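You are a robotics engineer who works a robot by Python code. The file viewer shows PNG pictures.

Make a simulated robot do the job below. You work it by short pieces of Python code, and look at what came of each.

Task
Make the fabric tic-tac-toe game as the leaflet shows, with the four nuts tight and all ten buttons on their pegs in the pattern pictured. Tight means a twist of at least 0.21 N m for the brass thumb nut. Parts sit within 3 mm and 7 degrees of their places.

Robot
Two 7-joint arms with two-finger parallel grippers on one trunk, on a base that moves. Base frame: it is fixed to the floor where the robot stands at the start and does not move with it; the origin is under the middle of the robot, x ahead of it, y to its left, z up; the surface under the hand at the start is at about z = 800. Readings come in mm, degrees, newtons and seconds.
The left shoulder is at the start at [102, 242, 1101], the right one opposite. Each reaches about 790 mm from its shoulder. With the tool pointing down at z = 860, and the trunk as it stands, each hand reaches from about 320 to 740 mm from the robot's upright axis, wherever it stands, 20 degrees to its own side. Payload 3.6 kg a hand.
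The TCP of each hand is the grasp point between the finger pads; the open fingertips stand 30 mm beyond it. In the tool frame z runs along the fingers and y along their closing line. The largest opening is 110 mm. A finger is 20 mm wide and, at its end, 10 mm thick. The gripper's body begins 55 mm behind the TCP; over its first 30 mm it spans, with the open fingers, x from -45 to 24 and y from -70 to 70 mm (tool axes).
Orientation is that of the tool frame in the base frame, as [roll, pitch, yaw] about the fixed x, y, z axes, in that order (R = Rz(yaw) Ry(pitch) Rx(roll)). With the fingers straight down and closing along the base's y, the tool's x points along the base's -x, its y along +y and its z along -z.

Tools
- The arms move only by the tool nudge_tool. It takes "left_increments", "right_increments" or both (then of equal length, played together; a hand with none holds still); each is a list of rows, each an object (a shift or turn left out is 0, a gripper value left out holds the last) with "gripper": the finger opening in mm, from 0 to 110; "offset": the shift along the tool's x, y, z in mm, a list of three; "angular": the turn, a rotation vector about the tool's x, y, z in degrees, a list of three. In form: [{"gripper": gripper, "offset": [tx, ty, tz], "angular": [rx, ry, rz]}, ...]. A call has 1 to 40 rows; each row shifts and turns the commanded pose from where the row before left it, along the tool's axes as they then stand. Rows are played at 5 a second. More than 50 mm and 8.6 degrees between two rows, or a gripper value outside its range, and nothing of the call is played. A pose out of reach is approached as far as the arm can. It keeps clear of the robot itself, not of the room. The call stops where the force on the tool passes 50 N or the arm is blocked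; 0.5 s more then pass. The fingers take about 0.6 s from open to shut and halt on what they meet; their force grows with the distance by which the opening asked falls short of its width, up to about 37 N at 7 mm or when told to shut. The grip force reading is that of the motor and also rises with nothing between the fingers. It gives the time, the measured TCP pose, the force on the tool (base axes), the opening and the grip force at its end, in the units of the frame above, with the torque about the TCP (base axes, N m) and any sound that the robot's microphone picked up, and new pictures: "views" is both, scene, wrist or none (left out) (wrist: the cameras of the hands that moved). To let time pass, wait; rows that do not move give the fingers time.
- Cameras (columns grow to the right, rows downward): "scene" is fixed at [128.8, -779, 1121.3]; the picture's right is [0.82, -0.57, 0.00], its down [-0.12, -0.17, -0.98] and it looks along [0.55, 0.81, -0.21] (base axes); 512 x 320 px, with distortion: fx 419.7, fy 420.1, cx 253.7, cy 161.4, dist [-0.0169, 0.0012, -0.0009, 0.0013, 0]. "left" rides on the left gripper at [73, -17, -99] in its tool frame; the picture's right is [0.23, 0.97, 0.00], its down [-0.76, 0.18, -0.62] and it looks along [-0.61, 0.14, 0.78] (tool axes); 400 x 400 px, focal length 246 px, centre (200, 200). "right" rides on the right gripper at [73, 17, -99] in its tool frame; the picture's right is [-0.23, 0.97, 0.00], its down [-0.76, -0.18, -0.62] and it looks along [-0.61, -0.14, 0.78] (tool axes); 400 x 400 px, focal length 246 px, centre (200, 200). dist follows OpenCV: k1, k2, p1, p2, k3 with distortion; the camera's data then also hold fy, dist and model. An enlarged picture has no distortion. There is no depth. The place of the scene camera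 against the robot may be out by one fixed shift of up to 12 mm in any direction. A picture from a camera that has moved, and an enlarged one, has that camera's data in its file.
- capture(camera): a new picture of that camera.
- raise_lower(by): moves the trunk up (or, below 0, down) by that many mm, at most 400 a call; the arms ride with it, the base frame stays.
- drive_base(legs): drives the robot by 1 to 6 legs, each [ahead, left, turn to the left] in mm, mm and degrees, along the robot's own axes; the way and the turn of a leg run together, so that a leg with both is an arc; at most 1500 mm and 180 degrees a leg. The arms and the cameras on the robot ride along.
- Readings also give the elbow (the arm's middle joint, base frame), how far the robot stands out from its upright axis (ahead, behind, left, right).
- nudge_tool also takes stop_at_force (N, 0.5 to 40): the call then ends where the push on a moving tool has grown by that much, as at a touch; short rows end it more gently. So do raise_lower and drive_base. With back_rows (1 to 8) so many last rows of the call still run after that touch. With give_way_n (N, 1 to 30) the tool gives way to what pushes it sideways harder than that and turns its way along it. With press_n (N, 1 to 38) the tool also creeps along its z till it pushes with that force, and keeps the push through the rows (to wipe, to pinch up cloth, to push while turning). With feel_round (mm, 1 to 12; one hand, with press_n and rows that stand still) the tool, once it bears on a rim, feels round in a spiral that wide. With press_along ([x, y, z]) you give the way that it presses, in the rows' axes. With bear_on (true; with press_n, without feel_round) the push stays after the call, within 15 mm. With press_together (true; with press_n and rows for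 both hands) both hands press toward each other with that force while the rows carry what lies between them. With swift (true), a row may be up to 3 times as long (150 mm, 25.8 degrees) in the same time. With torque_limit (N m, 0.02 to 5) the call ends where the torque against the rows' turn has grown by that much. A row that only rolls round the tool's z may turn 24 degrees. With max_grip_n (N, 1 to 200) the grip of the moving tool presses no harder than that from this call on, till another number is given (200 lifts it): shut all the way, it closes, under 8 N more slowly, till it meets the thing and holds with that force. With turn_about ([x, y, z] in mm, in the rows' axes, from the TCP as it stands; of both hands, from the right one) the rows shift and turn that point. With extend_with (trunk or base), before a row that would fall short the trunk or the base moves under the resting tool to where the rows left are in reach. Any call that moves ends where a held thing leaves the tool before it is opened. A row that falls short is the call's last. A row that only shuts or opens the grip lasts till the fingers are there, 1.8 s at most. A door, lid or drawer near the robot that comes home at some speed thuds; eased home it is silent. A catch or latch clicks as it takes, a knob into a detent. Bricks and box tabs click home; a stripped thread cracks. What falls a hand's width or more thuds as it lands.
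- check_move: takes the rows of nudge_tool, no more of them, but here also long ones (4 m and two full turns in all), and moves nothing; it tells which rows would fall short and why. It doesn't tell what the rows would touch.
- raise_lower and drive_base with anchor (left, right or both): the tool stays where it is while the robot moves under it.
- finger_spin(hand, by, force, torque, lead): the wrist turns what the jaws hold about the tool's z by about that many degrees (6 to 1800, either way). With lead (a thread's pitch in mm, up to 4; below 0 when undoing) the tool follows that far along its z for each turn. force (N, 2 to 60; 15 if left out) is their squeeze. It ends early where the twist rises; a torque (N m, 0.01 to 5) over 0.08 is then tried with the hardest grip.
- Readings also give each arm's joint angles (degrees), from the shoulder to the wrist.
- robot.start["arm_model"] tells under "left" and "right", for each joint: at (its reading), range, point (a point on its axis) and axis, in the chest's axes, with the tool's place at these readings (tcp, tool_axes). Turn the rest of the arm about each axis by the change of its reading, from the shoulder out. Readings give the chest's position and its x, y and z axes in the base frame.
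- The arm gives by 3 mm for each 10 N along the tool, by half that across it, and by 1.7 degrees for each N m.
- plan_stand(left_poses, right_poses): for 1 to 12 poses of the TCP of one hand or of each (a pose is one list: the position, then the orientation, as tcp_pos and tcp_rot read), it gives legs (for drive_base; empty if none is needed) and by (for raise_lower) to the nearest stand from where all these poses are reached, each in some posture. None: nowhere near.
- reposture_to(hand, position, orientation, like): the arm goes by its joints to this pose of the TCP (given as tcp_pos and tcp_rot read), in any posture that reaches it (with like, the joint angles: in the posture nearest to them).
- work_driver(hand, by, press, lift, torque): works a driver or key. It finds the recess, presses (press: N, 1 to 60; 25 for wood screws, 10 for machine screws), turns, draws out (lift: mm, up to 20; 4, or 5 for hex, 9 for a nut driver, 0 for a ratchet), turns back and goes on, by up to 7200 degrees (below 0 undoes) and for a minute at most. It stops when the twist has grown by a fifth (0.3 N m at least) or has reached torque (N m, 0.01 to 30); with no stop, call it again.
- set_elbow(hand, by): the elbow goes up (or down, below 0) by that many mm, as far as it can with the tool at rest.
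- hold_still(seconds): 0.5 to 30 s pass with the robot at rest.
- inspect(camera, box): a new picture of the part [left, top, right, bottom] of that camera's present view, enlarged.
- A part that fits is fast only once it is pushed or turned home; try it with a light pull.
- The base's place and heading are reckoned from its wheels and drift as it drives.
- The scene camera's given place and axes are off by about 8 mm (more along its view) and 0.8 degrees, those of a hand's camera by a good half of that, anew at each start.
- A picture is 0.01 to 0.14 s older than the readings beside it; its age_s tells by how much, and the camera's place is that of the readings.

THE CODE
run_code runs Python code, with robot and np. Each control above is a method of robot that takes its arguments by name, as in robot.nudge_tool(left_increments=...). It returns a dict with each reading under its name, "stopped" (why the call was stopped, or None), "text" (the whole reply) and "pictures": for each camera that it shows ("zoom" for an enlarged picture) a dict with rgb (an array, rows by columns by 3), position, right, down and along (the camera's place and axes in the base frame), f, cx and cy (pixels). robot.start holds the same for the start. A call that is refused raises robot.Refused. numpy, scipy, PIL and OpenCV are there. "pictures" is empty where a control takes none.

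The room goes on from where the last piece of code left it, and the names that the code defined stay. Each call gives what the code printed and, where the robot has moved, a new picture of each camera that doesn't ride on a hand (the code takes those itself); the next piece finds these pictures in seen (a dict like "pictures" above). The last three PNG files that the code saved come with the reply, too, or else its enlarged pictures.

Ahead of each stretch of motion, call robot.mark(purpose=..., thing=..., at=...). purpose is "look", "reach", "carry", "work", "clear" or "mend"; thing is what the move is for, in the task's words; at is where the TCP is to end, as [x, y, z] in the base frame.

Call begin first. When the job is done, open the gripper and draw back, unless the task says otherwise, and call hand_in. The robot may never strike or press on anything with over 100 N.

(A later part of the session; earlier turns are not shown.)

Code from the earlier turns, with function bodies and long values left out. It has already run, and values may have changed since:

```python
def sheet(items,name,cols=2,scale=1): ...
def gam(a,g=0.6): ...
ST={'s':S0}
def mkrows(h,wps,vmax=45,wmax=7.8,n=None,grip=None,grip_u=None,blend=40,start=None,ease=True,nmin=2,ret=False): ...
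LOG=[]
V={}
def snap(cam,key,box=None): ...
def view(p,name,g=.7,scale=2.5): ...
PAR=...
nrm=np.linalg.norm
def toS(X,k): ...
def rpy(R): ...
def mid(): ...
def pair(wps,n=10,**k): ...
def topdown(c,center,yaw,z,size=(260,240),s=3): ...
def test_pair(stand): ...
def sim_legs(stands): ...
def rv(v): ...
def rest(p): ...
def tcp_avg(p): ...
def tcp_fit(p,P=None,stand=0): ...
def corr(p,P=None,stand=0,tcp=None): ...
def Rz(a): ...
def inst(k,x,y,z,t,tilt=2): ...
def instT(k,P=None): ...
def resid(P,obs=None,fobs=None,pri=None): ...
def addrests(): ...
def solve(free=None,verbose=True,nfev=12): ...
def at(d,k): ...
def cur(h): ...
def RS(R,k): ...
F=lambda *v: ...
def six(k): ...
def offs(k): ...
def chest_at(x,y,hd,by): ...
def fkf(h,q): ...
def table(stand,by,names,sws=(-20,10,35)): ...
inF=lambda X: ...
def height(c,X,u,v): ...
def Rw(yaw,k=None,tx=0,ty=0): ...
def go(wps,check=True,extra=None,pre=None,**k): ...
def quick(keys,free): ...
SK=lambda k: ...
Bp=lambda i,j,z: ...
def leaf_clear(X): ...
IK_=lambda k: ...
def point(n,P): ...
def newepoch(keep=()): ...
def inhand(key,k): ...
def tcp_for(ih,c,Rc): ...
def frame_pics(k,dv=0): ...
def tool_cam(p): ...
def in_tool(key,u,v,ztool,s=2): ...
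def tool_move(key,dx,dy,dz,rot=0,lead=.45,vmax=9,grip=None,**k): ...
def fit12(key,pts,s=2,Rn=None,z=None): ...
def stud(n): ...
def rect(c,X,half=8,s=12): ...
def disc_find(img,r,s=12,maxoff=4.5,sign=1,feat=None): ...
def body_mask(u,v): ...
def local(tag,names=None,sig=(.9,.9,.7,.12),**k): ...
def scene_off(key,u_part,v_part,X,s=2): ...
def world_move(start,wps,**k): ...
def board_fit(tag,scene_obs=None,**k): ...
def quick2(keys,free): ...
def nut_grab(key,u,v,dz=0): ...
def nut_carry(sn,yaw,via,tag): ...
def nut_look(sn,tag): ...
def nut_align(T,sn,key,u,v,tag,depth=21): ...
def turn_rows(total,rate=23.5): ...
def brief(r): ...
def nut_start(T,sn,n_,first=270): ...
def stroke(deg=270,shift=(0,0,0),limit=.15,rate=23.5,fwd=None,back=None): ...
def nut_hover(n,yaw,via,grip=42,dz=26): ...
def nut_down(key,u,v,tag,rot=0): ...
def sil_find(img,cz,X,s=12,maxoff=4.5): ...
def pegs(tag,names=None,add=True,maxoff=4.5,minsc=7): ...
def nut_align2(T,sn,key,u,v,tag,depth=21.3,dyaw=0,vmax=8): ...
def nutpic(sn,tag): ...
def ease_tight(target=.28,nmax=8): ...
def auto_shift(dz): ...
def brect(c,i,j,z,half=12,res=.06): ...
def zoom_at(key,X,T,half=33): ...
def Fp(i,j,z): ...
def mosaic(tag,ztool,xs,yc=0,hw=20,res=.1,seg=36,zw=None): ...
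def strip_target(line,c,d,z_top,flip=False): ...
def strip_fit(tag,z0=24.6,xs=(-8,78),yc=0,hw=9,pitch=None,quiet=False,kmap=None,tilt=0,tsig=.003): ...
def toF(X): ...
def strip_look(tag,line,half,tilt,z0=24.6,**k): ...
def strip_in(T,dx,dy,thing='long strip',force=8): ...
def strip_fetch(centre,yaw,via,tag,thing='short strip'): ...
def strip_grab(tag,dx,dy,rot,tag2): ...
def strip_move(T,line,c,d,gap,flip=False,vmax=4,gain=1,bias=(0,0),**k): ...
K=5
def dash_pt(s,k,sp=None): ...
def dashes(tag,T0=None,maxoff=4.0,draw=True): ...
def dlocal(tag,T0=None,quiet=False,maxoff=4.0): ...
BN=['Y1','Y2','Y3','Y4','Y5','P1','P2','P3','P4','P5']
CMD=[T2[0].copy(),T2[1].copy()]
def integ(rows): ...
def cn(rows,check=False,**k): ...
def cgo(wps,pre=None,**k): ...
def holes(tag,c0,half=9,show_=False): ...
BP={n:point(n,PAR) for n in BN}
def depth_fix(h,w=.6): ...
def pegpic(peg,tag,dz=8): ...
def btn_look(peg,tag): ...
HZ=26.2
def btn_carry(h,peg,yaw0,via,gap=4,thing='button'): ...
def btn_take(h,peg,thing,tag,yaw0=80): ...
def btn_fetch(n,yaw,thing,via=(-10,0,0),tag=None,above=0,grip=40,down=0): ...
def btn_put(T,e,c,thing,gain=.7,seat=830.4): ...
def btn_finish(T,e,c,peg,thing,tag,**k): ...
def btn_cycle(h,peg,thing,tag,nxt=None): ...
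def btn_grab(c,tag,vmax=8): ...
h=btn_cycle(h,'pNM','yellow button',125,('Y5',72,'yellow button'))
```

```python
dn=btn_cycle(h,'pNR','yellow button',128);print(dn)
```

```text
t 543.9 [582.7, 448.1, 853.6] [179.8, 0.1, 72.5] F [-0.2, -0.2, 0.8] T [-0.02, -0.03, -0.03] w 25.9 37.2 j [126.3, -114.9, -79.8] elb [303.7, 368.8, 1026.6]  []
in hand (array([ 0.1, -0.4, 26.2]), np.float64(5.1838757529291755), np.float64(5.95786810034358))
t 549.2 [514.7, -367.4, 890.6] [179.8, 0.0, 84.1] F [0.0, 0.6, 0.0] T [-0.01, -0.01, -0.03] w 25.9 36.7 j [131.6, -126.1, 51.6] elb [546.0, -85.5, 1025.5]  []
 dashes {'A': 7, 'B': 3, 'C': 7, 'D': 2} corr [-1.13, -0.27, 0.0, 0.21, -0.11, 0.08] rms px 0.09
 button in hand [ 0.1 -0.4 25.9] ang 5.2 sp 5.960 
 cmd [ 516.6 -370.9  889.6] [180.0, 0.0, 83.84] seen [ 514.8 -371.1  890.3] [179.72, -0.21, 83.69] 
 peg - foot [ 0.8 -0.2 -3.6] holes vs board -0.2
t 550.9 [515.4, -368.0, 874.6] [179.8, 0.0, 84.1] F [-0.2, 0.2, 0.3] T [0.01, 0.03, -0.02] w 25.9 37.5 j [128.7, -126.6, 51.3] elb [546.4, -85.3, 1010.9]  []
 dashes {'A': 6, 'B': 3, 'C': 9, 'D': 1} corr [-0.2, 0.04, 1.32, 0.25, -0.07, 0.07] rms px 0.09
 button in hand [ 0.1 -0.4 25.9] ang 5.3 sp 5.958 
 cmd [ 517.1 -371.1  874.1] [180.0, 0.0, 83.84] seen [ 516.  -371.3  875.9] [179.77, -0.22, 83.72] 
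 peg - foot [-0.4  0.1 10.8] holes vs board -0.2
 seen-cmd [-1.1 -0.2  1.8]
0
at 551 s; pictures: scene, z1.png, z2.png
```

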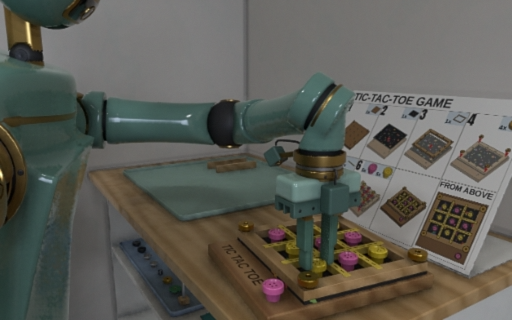

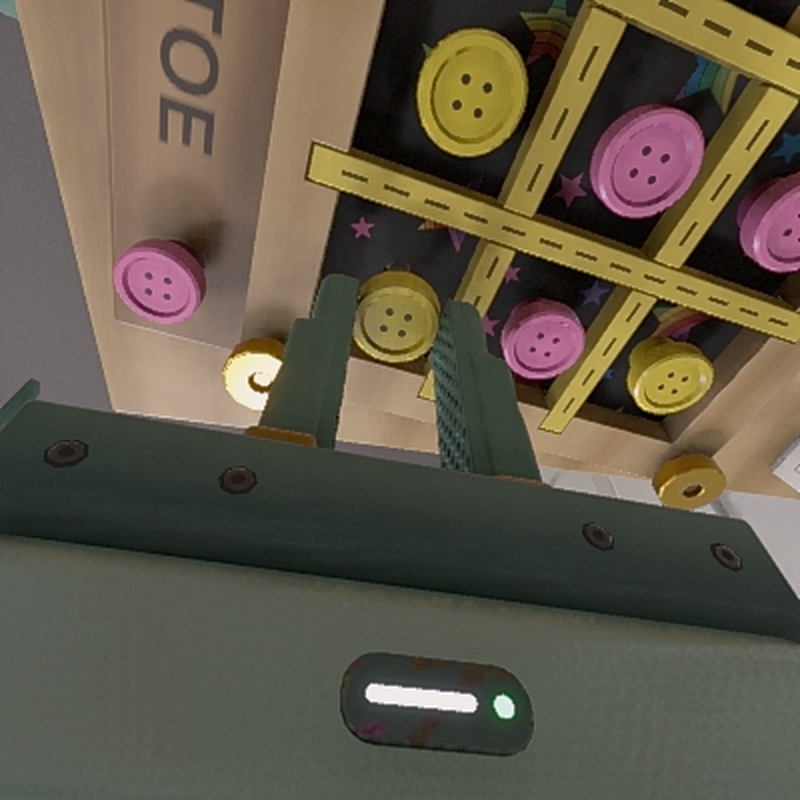

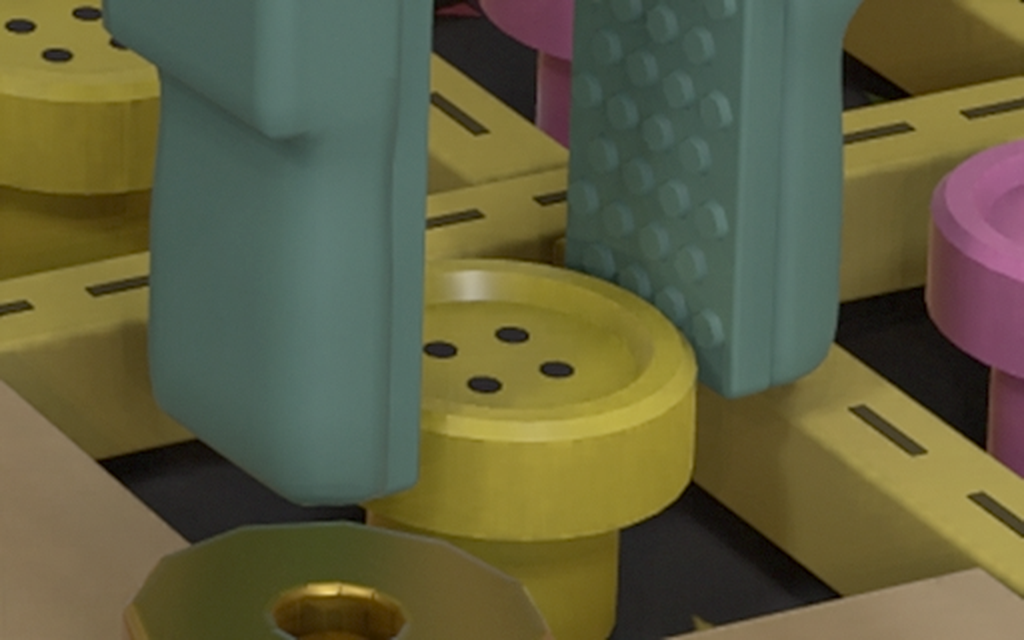

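```python
seen_t=set()
for k,p in V.items():
    s=p.get('s')
    if s and s.get('t') not in seen_t:
        seen_t.add(s.get('t'))
        ex=[l for l in s['text'].split('\n') if not l.startswith(('t:','left','right','trunk travel','robot x','stands out','chest '))]
        if any(w in ' '.join(ex) for w in ('roll','twist','stroke','tight','crack')): print(k,s['t'],s.get('left_tcp_pos'),s.get('left_tcp_rot'),s.get('left_wrist_torque'),ex)
print()
for r_ in LOG:
    if 150<r_['t']<245 and (r_['stopped'] or abs(r_['left_wrist_torque'][2])>.12): print(r_['t'],r_['left_tcp_pos'],r_['left_tcp_rot'][2],r_['left_wrist_torque'],r_['stopped'])
print([ (r_['t'],l) for r_ in LOG for l in r_['text'].split('\n') if 'sound' in l or 'thud' in l or 'crack' in l or 'click' in l])
```

```text
L31 137.7 [690.4, -230.9, 878.9] [179.7, -0.2, -120.9] [0.02, 0.05, 0.01] ['fingers rolled: 1140.0', 'strokes: 7']
L32 194.1 [691.4, -231.2, 882.6] [180.0, 0.4, 22.3] [0.01, -0.01, 0.02] ['fingers rolled: 575.0', 'strokes: 6', 'stopped: the twist at the wrist rose to the torque asked for']

[]
at 551 s; pictures: none, as the robot has not moved
```

```python
t,R=CMD[0].copy(),CMD[1].copy();end=Bp(-70,75,1000)
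robot.mark(purpose='clear',thing='yellow button',at=toS(end,K).tolist())
rows=[{'gripper':34}]+mkrows('left',[(t+[0,0,60],R),(end,R)],start=(t,R),blend=[28],grip=80,grip_u=.9)
r=cn(rows,check=True)
view(snap('left','L131'),'z1.png',.7,2.5)
view(snap('scene','S131',[200,195,440,320]),'z2.png',.7,3)
a=robot.start['pictures']['scene']['rgb'];b=snap('scene','S131f')['rgb'];sheet([gam(a,.7),gam(b,.7)],'z3.png',cols=2,scale=1.5)
```

```text
t 553.2 [523.1, -228.5, 999.5] [180.0, 0.0, 84.4] F [0.3, 0.1, -0.1] T [0.0, 0.01, -0.03] w 80.2 0.1 j [156.1, -130.8, 57.2] elb [570.6, 46.5, 1112.3]  []
at 553 s; pictures: scene, z1.png, z2.png, z3.png
```

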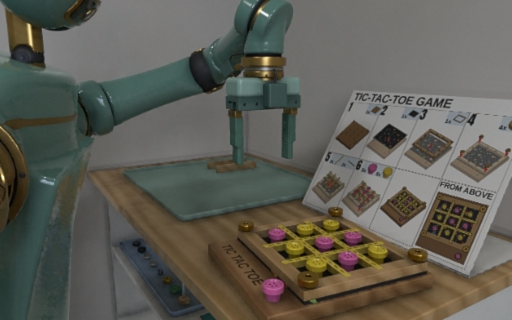

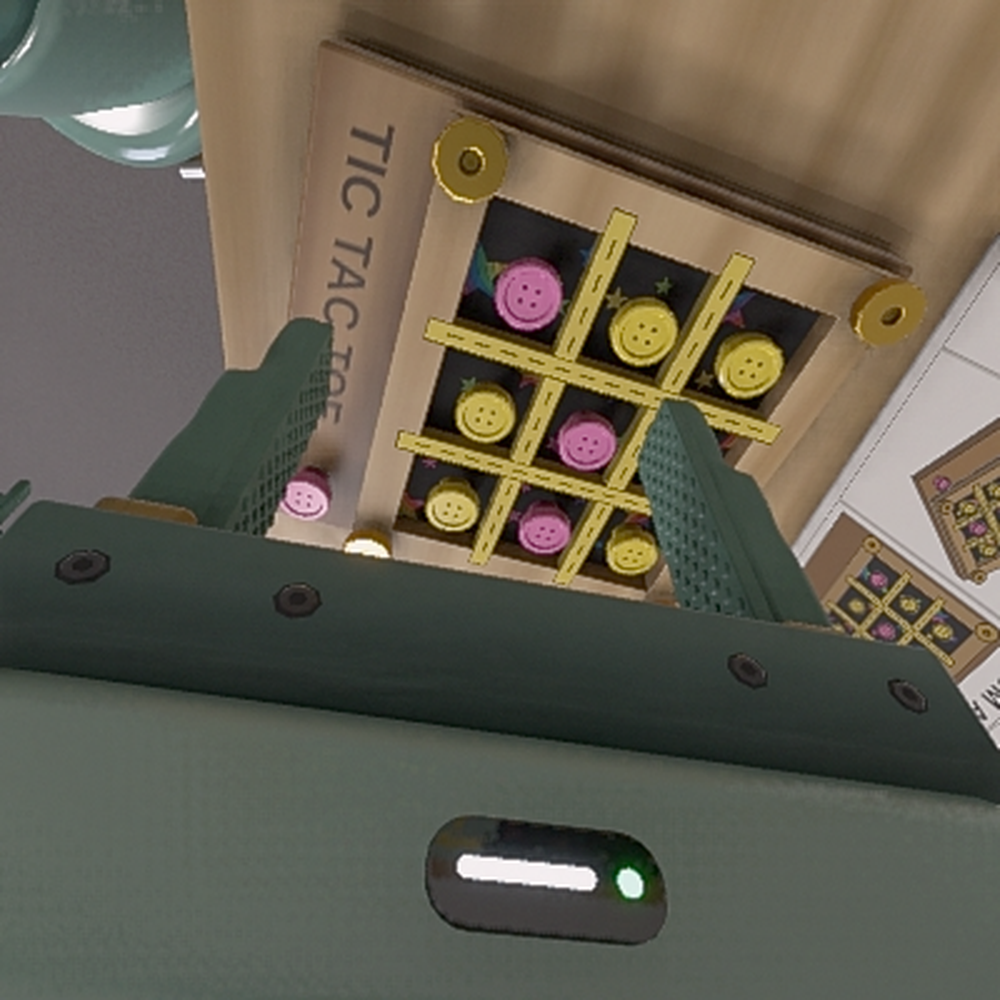

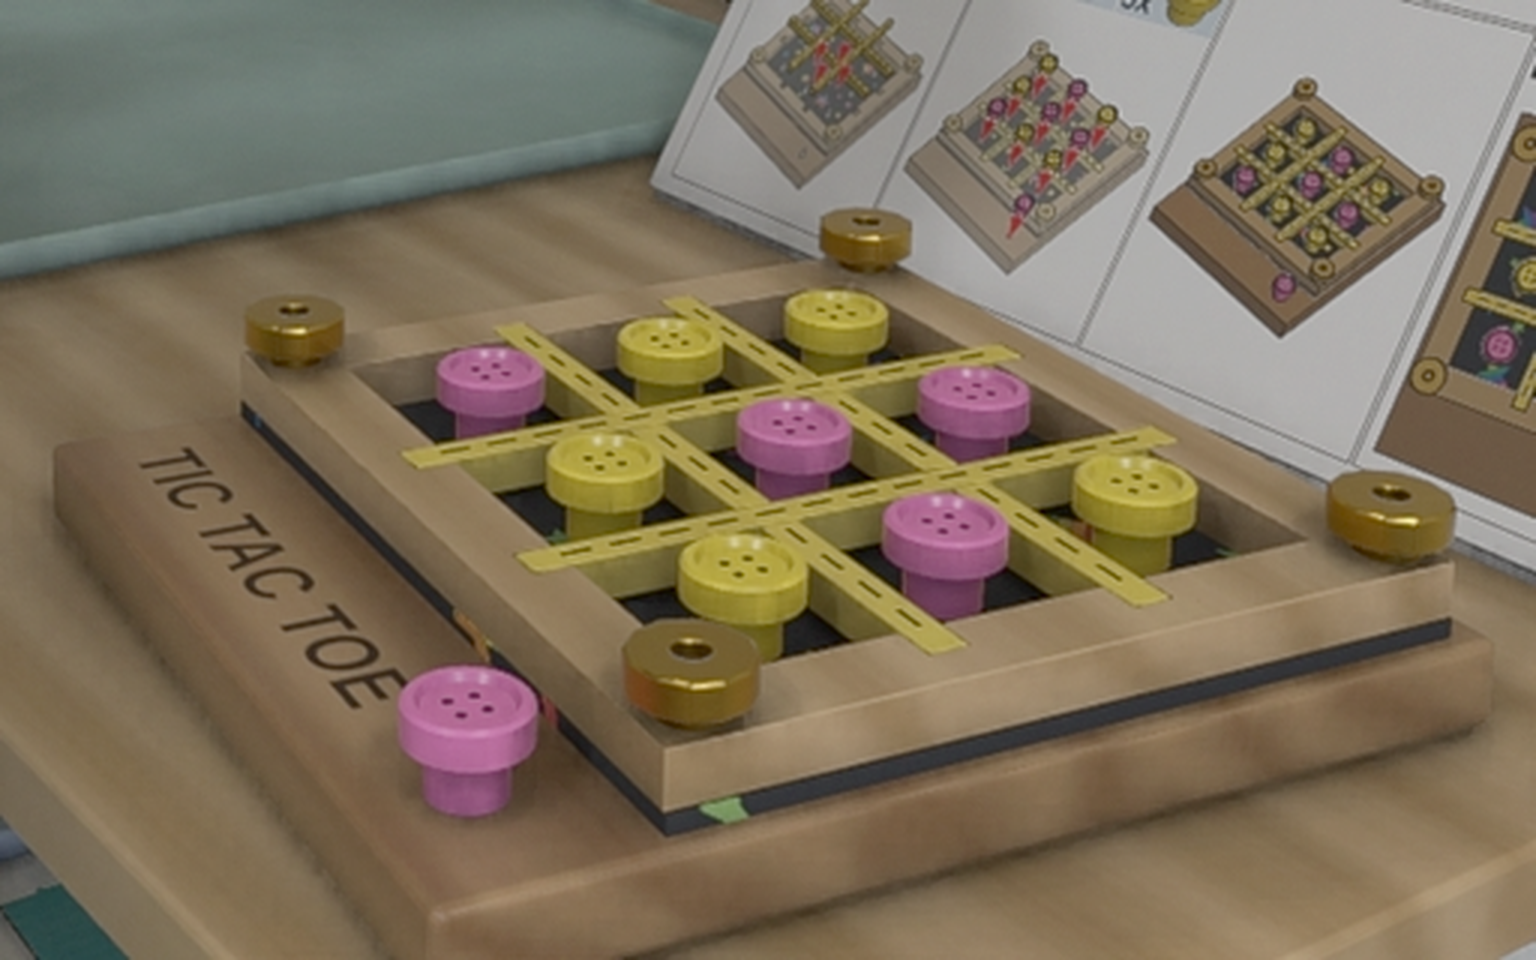

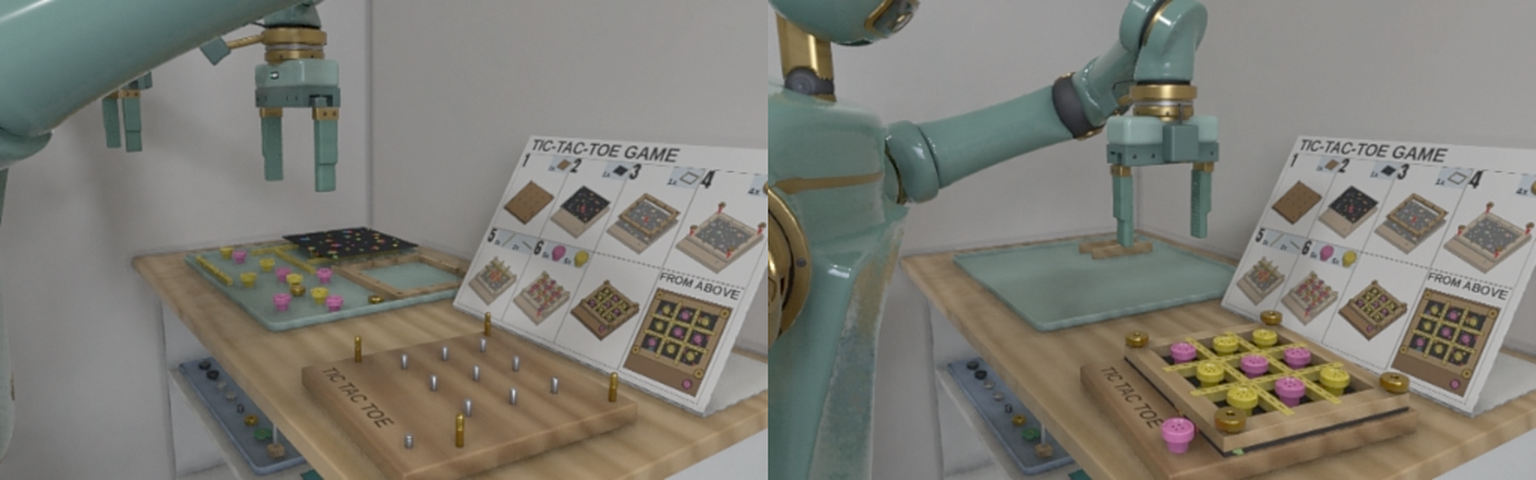

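```python
cS=corr(V['S131'])
pts={'sNL':(293,310),'sFL':(866,221),'sNR':(691,649),'sFR':(1391,493),'pNL':(491,371),'pML':(671,340),'pFL':(837,311),'pNM':(605,461),'pMM':(794,425),'pFM':(973,391),'pNR':(743,568),'pMR':(945,523),'pFR':(1136,483),'p10':(467,705)}
for n,(u,v) in pts.items():
    o=scene_off('S131',u,v,point(n,PAR),s=3);print(n,'side %.1f height %.1f'%(o[0],o[2]))
print('board start',[round(PAR['B0'+a],1) for a in 'xyt'],'now',[round(PAR['b'+a],1) for a in 'xyt'])
print(ST['s']['right_tcp_pos'],ST['s']['right_gripper_width'],ST['s']['right_contact_force'],ST['s']['left_contact_force'])
```

```text
sNL side -1.4 height 857.1
sFL side -0.4 height 857.3
sNR side -1.0 height 856.3
sFR side 0.0 height 856.7
pNL side -0.5 height 848.8
pML side 0.1 height 849.1
pFL side -0.4 height 849.2
pNM side -0.8 height 848.4
pMM side -0.7 height 848.5
pFM side -0.3 height 848.7
pNR side -0.4 height 848.0
pMR side -0.2 height 848.6
pFR side 0.5 height 848.9
p10 side -1.6 height 843.6
board start [np.float64(574.5), np.float64(-310.7), np.float64(-7.8)] now [np.float64(580.1), np.float64(-321.1), np.float64(-11.4)]
[96.5, -648.5, 596.6] 100.0 [-0.6, -0.2, -0.4] [0.3, 0.1, -0.1]
at 553 s; pictures: none, as the robot has not moved
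```

Request:
hand_in()

```text
Handed in.
```

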